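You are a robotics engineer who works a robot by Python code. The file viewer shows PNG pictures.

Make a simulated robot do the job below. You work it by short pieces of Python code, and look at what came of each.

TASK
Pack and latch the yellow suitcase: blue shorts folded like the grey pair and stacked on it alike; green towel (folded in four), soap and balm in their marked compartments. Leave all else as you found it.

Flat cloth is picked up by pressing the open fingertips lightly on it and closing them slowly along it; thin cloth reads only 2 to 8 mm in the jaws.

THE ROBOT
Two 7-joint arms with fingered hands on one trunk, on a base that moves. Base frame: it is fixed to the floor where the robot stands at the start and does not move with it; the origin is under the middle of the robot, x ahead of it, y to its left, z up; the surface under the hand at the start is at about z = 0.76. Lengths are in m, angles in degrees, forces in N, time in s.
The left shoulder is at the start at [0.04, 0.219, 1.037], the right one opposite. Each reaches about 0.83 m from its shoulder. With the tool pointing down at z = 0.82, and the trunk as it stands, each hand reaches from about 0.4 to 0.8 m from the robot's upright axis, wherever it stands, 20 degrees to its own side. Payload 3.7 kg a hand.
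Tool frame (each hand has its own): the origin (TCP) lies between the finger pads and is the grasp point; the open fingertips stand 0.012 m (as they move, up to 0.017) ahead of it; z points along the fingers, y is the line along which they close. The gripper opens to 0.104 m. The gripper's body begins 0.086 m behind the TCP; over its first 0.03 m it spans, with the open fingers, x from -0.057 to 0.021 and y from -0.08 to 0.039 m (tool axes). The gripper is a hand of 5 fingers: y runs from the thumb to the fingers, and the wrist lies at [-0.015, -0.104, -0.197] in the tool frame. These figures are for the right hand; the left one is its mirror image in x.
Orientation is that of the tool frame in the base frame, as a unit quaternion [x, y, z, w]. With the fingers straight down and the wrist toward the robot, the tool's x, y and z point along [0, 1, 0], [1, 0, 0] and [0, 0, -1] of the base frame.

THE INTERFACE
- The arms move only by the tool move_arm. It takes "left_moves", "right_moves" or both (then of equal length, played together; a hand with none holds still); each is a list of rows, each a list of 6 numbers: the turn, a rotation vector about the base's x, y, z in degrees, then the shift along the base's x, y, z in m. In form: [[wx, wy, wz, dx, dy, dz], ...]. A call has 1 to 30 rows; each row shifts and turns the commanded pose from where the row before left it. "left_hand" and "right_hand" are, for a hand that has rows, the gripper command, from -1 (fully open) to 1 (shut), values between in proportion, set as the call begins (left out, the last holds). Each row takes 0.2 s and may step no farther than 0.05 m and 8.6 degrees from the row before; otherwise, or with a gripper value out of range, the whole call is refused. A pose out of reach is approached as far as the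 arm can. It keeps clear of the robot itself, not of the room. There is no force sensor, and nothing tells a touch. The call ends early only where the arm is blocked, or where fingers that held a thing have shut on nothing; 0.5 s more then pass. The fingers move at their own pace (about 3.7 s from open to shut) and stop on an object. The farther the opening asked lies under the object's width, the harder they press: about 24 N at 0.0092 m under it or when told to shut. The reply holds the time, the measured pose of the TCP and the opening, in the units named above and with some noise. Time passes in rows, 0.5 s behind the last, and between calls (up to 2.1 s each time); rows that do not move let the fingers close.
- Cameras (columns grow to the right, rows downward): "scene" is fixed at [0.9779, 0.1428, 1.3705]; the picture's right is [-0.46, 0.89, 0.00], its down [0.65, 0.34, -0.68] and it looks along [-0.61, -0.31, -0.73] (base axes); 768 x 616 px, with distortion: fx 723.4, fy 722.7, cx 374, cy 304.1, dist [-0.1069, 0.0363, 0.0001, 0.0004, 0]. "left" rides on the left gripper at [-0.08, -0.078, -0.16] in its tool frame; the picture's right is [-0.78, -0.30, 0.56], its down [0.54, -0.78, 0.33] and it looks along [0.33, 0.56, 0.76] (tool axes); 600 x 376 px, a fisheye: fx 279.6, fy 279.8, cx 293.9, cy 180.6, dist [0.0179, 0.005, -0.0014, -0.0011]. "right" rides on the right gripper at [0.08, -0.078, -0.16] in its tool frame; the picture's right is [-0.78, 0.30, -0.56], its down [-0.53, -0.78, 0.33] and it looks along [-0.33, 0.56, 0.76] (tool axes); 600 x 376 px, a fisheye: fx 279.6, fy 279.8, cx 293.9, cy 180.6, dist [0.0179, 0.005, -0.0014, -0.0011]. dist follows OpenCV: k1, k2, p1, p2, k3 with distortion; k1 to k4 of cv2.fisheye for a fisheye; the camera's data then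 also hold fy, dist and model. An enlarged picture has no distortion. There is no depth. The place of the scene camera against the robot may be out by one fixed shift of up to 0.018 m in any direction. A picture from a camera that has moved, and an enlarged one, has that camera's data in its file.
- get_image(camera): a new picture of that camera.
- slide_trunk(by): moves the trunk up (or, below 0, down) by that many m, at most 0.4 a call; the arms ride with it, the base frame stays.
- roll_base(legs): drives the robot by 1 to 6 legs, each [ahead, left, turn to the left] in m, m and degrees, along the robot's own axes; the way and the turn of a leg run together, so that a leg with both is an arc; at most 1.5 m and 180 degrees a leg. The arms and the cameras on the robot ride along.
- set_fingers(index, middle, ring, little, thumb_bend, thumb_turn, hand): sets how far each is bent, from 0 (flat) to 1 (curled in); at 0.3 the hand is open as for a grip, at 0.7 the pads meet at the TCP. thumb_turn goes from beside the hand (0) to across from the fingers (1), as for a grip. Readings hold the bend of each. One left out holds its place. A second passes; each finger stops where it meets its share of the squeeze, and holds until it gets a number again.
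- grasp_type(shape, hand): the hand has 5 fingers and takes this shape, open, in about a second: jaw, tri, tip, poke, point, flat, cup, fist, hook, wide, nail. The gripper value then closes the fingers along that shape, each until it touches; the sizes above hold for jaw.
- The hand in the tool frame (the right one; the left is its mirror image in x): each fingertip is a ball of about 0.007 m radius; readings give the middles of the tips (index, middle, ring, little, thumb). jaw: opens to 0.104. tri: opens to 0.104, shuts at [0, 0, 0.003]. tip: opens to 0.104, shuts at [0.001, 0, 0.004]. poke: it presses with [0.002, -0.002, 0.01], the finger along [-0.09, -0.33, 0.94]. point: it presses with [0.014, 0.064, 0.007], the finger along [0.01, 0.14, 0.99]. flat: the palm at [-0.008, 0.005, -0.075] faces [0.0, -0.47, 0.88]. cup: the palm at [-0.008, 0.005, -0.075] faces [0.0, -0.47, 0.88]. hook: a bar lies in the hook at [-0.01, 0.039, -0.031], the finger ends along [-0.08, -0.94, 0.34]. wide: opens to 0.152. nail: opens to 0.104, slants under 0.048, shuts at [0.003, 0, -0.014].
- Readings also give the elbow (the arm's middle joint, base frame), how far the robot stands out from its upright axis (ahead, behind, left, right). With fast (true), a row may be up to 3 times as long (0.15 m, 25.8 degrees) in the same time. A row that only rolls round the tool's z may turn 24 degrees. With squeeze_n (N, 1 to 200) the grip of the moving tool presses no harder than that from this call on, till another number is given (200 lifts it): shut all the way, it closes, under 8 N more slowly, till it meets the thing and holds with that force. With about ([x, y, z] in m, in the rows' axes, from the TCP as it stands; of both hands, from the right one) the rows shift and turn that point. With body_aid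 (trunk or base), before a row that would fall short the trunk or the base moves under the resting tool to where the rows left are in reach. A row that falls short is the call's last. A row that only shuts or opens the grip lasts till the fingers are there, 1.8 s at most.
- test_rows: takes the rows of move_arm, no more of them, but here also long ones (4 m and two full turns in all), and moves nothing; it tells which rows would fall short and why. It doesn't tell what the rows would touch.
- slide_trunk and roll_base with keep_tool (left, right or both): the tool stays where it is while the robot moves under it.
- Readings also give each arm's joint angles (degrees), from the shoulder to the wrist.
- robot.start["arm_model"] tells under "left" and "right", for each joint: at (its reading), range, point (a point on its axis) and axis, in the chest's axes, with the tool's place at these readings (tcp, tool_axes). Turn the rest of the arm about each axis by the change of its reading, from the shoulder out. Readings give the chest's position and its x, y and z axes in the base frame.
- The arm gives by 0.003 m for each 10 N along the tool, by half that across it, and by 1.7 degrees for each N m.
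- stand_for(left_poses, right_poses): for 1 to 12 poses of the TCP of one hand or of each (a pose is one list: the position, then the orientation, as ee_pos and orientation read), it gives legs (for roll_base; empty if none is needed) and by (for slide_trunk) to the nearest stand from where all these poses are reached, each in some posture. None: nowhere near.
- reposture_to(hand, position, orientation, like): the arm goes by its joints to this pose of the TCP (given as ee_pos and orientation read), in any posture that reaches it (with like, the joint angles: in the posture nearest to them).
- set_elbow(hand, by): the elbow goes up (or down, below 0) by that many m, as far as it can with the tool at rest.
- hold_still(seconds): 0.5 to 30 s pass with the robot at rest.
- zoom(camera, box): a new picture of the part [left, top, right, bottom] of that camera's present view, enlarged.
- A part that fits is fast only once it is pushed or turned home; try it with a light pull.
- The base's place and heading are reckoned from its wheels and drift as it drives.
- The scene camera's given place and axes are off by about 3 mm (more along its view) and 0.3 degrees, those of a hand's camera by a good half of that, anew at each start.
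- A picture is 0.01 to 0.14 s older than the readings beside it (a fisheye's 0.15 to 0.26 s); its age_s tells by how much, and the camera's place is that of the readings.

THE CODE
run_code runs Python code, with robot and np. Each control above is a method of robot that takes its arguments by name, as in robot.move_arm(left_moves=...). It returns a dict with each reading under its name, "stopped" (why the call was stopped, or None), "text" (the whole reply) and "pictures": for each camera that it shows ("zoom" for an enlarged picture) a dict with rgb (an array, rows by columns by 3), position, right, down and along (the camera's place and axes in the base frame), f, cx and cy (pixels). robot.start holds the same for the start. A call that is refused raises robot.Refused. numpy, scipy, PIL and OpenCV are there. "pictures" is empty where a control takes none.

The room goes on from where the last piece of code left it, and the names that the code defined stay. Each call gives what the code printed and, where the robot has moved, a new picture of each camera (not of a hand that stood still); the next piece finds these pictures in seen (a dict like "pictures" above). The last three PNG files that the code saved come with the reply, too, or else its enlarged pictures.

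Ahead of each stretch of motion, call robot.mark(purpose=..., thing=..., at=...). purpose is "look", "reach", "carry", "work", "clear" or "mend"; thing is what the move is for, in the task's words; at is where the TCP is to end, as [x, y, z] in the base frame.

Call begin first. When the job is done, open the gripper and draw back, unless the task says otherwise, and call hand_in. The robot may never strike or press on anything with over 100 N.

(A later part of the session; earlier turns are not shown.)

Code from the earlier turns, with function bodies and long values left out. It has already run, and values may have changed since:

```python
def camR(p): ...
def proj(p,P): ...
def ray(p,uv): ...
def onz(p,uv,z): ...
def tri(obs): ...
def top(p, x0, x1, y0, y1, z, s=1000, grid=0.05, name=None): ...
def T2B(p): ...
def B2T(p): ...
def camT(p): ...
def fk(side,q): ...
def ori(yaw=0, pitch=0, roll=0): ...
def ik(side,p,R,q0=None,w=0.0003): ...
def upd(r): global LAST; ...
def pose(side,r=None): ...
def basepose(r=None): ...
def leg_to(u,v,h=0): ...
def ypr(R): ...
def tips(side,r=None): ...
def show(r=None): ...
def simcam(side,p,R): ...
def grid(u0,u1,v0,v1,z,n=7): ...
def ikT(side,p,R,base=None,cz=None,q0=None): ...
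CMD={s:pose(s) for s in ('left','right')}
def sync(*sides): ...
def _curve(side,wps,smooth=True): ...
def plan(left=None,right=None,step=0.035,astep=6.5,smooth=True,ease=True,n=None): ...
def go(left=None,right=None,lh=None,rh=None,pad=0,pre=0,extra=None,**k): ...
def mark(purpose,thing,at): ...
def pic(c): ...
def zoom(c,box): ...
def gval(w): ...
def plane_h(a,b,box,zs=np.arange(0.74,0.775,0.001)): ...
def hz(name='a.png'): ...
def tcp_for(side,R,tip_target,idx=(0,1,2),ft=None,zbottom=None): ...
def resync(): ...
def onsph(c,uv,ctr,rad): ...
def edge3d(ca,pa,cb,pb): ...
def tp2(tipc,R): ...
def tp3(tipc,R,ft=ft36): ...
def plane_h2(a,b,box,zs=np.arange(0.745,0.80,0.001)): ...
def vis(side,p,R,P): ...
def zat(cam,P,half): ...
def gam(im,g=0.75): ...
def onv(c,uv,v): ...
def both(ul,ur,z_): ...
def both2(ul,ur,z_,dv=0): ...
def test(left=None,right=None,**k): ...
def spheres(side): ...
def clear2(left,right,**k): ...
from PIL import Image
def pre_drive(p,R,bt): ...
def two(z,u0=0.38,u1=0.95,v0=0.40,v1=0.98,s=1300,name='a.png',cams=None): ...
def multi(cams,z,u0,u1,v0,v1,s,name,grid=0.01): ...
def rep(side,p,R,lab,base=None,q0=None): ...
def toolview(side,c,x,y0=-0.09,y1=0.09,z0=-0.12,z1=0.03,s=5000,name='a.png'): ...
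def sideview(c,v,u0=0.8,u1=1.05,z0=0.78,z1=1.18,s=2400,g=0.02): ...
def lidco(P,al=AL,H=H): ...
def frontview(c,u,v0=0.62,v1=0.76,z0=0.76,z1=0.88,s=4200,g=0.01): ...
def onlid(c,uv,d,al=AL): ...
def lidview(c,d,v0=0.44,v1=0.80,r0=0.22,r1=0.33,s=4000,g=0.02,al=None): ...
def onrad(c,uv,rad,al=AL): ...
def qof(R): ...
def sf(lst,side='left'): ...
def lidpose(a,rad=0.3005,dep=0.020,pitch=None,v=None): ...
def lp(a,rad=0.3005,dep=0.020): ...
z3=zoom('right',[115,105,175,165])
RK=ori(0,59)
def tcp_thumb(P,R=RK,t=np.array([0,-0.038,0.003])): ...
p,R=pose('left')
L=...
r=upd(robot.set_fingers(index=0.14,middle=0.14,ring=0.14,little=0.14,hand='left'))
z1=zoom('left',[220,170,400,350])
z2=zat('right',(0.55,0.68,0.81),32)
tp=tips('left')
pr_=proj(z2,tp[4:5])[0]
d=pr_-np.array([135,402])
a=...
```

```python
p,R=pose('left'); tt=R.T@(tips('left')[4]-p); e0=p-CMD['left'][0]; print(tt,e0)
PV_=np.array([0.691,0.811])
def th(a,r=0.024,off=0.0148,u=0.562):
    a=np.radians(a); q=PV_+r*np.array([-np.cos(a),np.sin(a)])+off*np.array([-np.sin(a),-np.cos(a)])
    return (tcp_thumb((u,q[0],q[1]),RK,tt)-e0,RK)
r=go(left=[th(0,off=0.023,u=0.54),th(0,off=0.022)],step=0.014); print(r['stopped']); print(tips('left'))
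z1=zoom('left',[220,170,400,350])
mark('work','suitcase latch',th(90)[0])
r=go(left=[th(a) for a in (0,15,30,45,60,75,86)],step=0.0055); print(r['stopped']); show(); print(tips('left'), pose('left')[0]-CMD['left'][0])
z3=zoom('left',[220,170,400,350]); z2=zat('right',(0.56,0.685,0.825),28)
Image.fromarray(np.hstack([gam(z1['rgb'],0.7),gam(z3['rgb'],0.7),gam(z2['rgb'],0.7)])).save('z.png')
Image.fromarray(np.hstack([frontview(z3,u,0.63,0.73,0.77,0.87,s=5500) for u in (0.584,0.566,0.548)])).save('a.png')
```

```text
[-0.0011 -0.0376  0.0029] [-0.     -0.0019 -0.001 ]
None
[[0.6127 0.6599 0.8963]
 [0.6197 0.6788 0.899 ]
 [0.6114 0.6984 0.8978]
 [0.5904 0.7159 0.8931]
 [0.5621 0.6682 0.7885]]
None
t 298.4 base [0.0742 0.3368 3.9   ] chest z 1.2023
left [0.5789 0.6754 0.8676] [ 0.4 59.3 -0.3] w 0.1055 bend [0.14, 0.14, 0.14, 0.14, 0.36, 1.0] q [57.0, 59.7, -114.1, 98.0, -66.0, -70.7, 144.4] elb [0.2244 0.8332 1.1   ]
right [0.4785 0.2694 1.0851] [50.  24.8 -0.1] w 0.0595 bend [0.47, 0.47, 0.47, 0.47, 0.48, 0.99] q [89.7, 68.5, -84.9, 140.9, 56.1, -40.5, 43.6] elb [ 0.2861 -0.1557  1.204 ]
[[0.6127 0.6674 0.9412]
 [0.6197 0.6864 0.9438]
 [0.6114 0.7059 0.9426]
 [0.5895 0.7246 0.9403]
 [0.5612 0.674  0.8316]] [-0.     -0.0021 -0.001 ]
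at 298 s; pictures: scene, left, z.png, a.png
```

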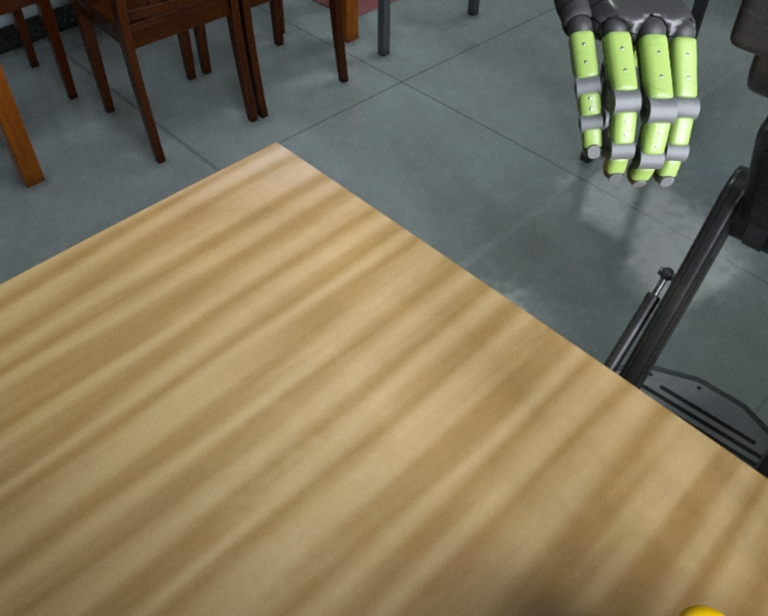

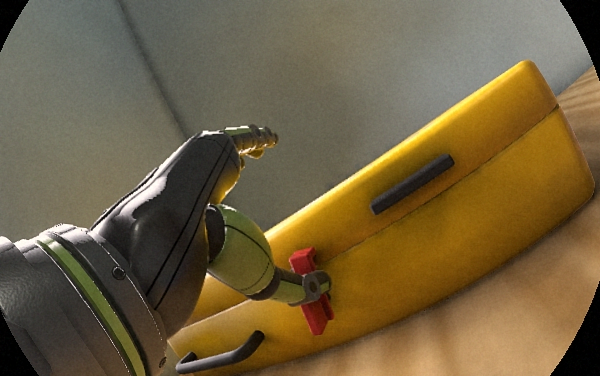

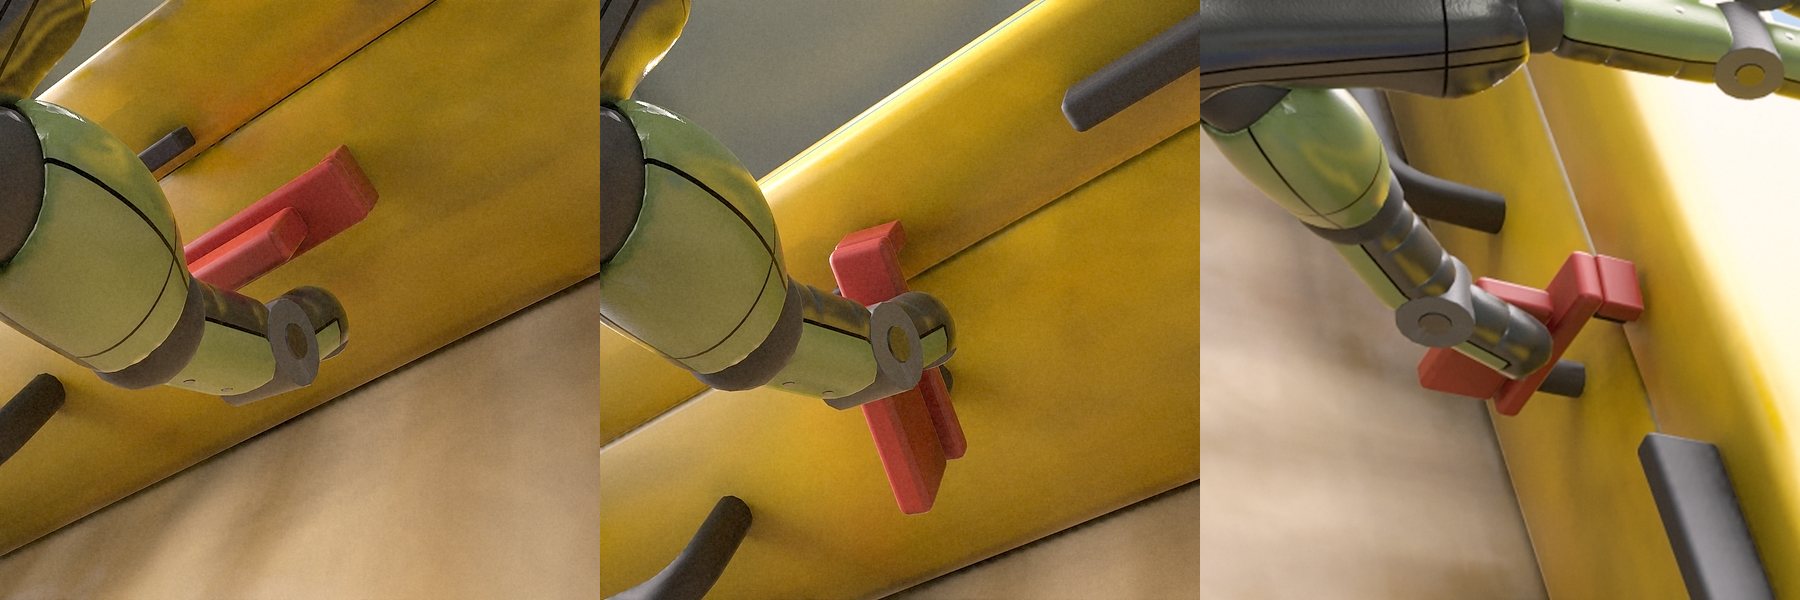

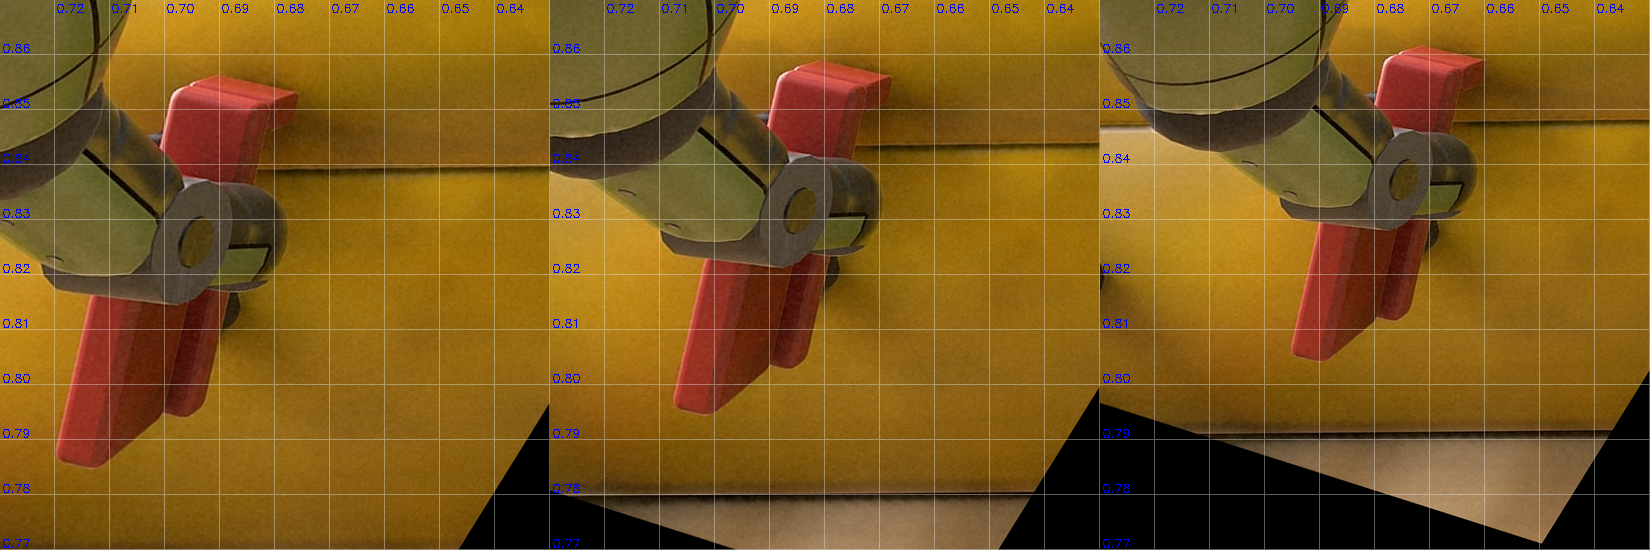

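```python
p,R=CMD['left']
r=go(left=[(p+np.array([0,0.0062,0.0005]),R)],n=2); print(r['stopped']); print(tips('left'), pose('left')[0]-CMD['left'][0])
z3=zoom('left',[220,190,400,370]); z2=zat('right',(0.56,0.685,0.825),28)
Image.fromarray(np.hstack([gam(z3['rgb'],0.7),gam(z2['rgb'],0.7)])).save('z.png')
Image.fromarray(np.hstack([frontview(z3,u,0.63,0.73,0.77,0.87,s=5500) for u in (0.584,0.566,0.548)])).save('a.png')
```

```text
None
[[0.613  0.6724 0.9414]
 [0.62   0.6914 0.944 ]
 [0.6117 0.7109 0.9429]
 [0.5898 0.7296 0.9406]
 [0.5618 0.6787 0.8332]] [ 0.0001 -0.0032 -0.0012]
at 299 s; pictures: scene, left, z.png, a.png
```

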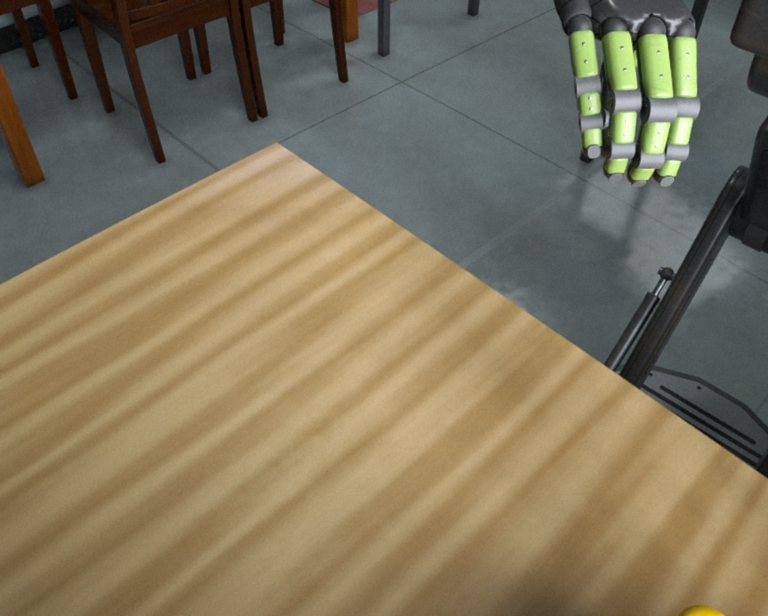

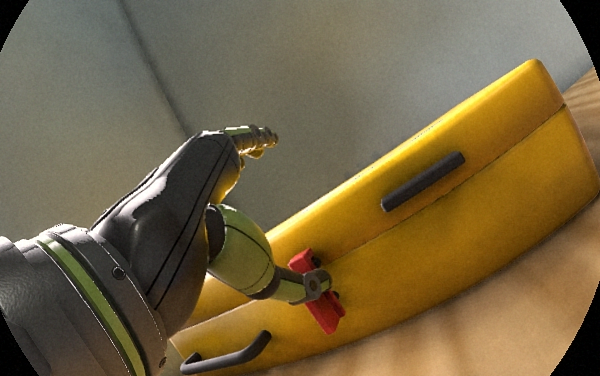

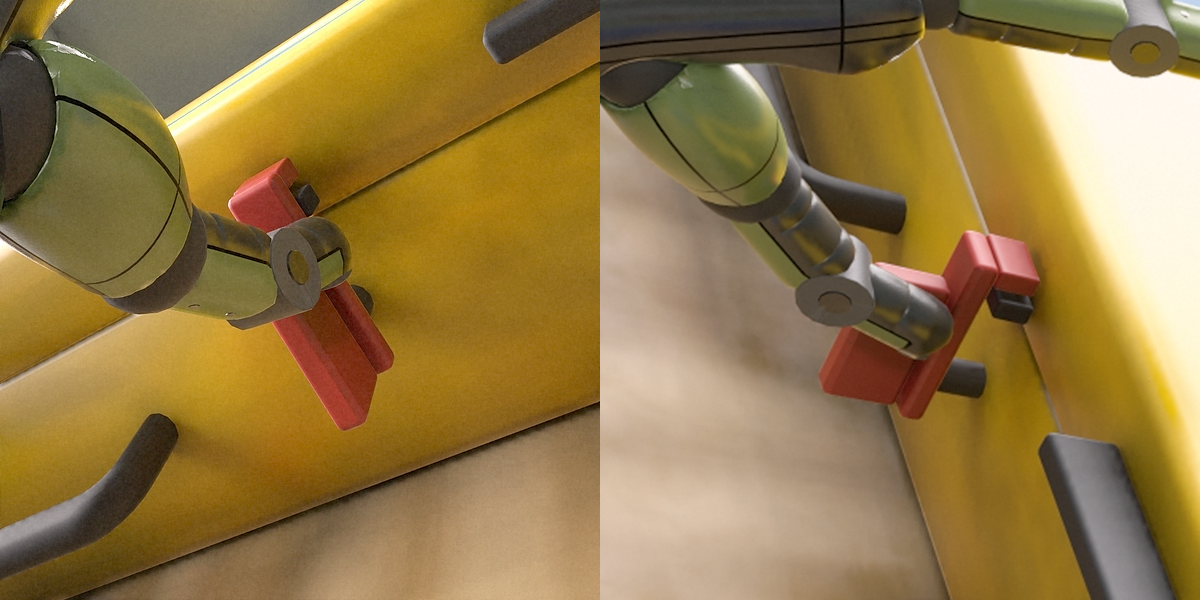

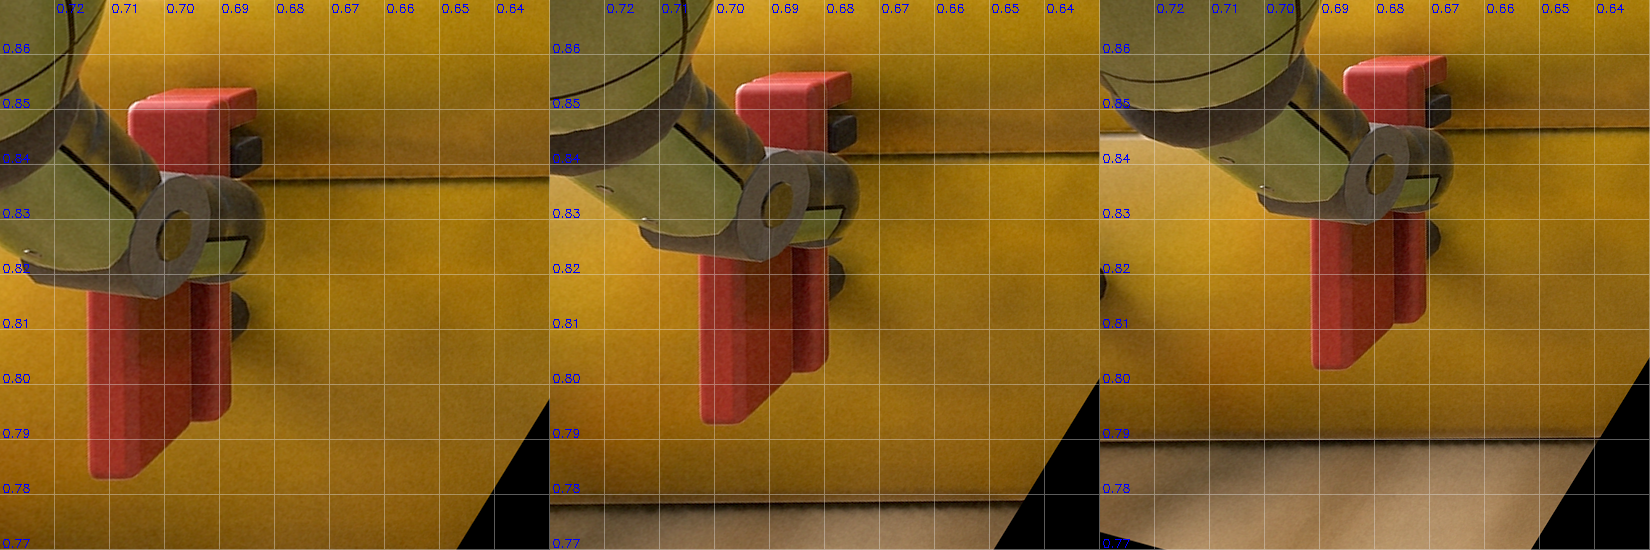

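```python
p,R=CMD['left']; pr,Rr=CMD['right']
mark('clear','suitcase latch',(0.47,0.66,0.95))
r=go(left=[(p+np.array([-0.004,-0.010,0.001]),R),(p+np.array([-0.035,-0.014,0.010]),R)],step=0.014); print(r['stopped'])
L=[((0.50,0.66,0.905),ori(0,54)),((0.46,0.66,0.94),ori(0,47))]; Rw=[(pr+np.array([-0.005,0,0]),Rr),(pr+np.array([-0.01,0,0]),Rr)]
t=test(left=L,right=Rw)
r=go(left=L,right=Rw,lh=-1,rh=-1,step=0.018,pad=1); print(r['stopped']); show()
cl=pic('left'); cr=pic('right')
z3=zat('left',(0.575,0.69,0.83),40); z2=zat('right',(0.57,0.69,0.825),26)
Image.fromarray(np.hstack([gam(z3['rgb'],0.7),gam(z2['rgb'],0.7)])).save('z.png')
top(cr,0.36,1.0,0.36,1.0,0.76,s=1400,name='a.png')
```

```text
None
test: every row is in reach
None
t 303.3 base [0.0741 0.3369 3.9   ] chest z 1.2034
left [0.4599 0.6577 0.9388] [ 0.2 47.2 -0.1] w 0.0976 bend [0.3, 0.3, 0.3, 0.31, 0.35, 0.97] q [60.1, 83.6, -115.3, 134.2, -57.8, -63.7, 124.4] elb [0.1201 0.8741 1.17  ]
right [0.4673 0.2695 1.0854] [50.  24.8 -0.1] w 0.0975 bend [0.3, 0.3, 0.3, 0.34, 0.33, 0.97] q [89.3, 69.3, -84.5, 143.0, 54.8, -41.3, 45.2] elb [ 0.2827 -0.1577  1.2039]
at 304 s; pictures: scene, right, left, z.png, a.png
```

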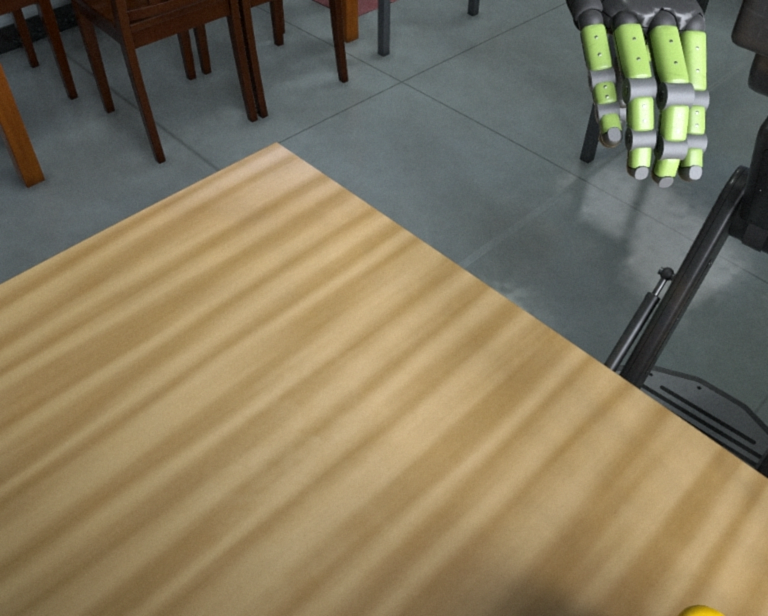

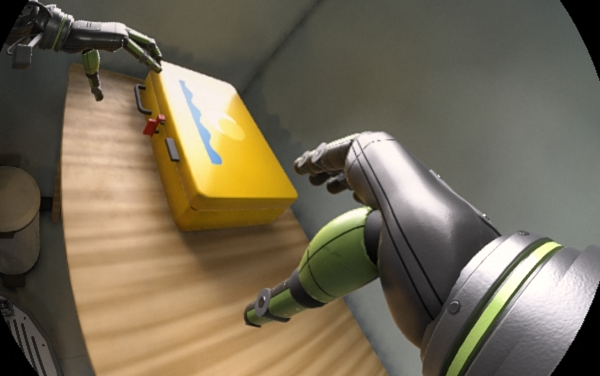

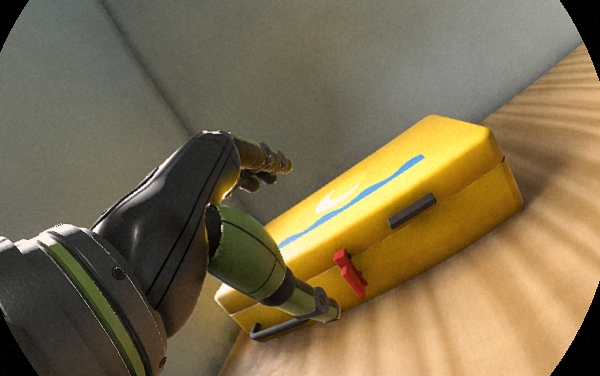

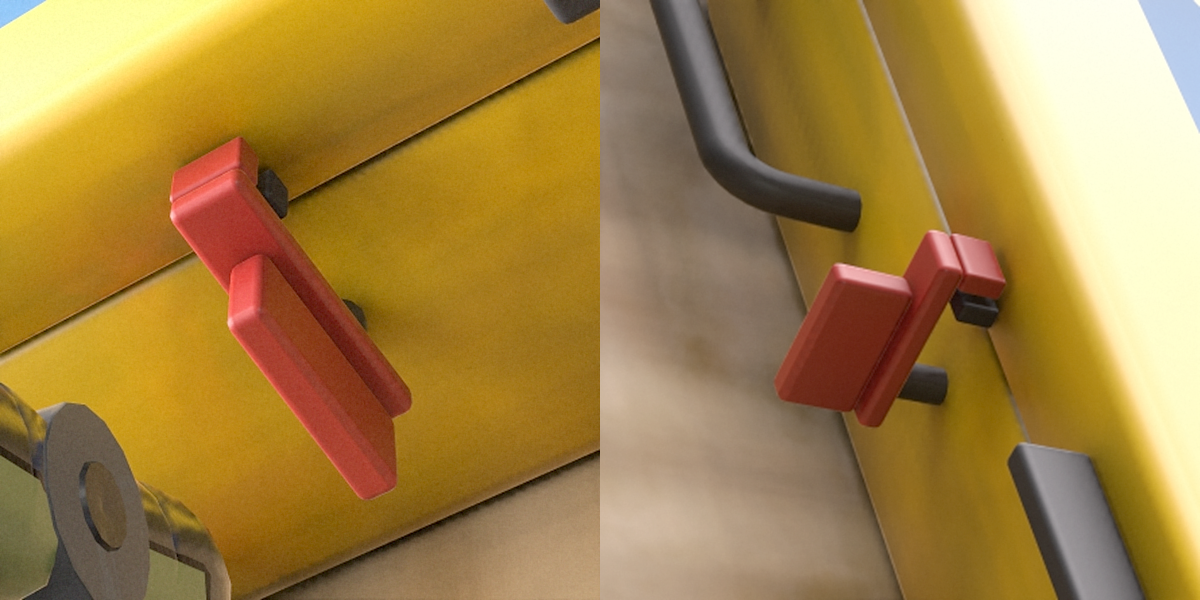

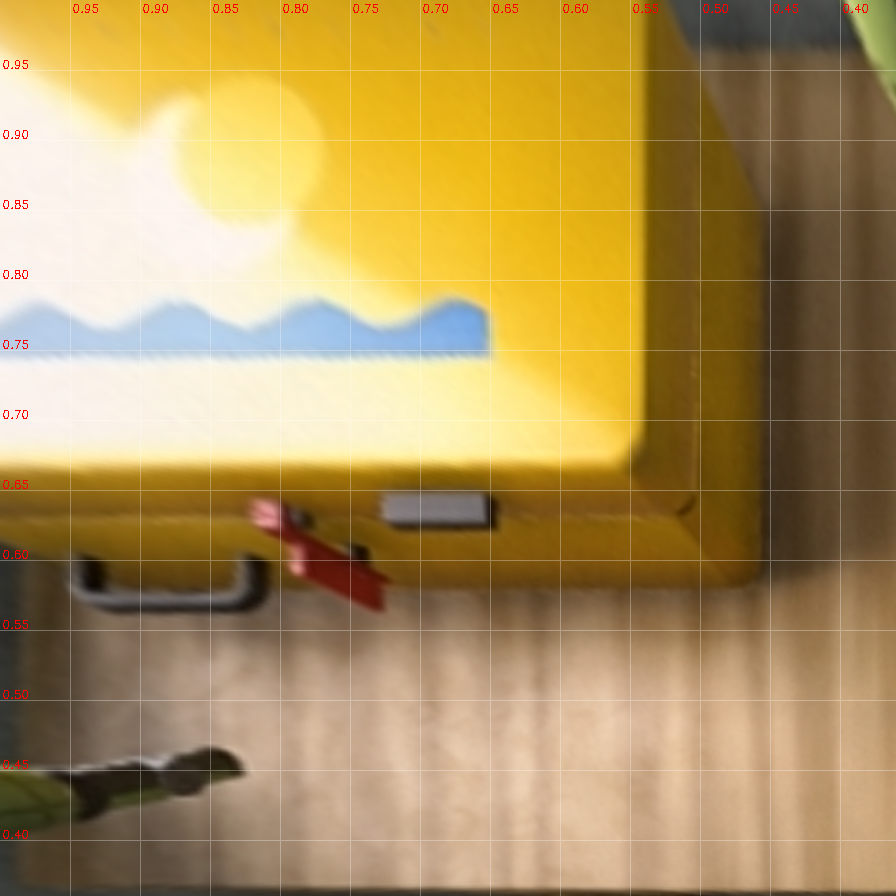

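Request:
hand_in()

```text
Handed in.
```

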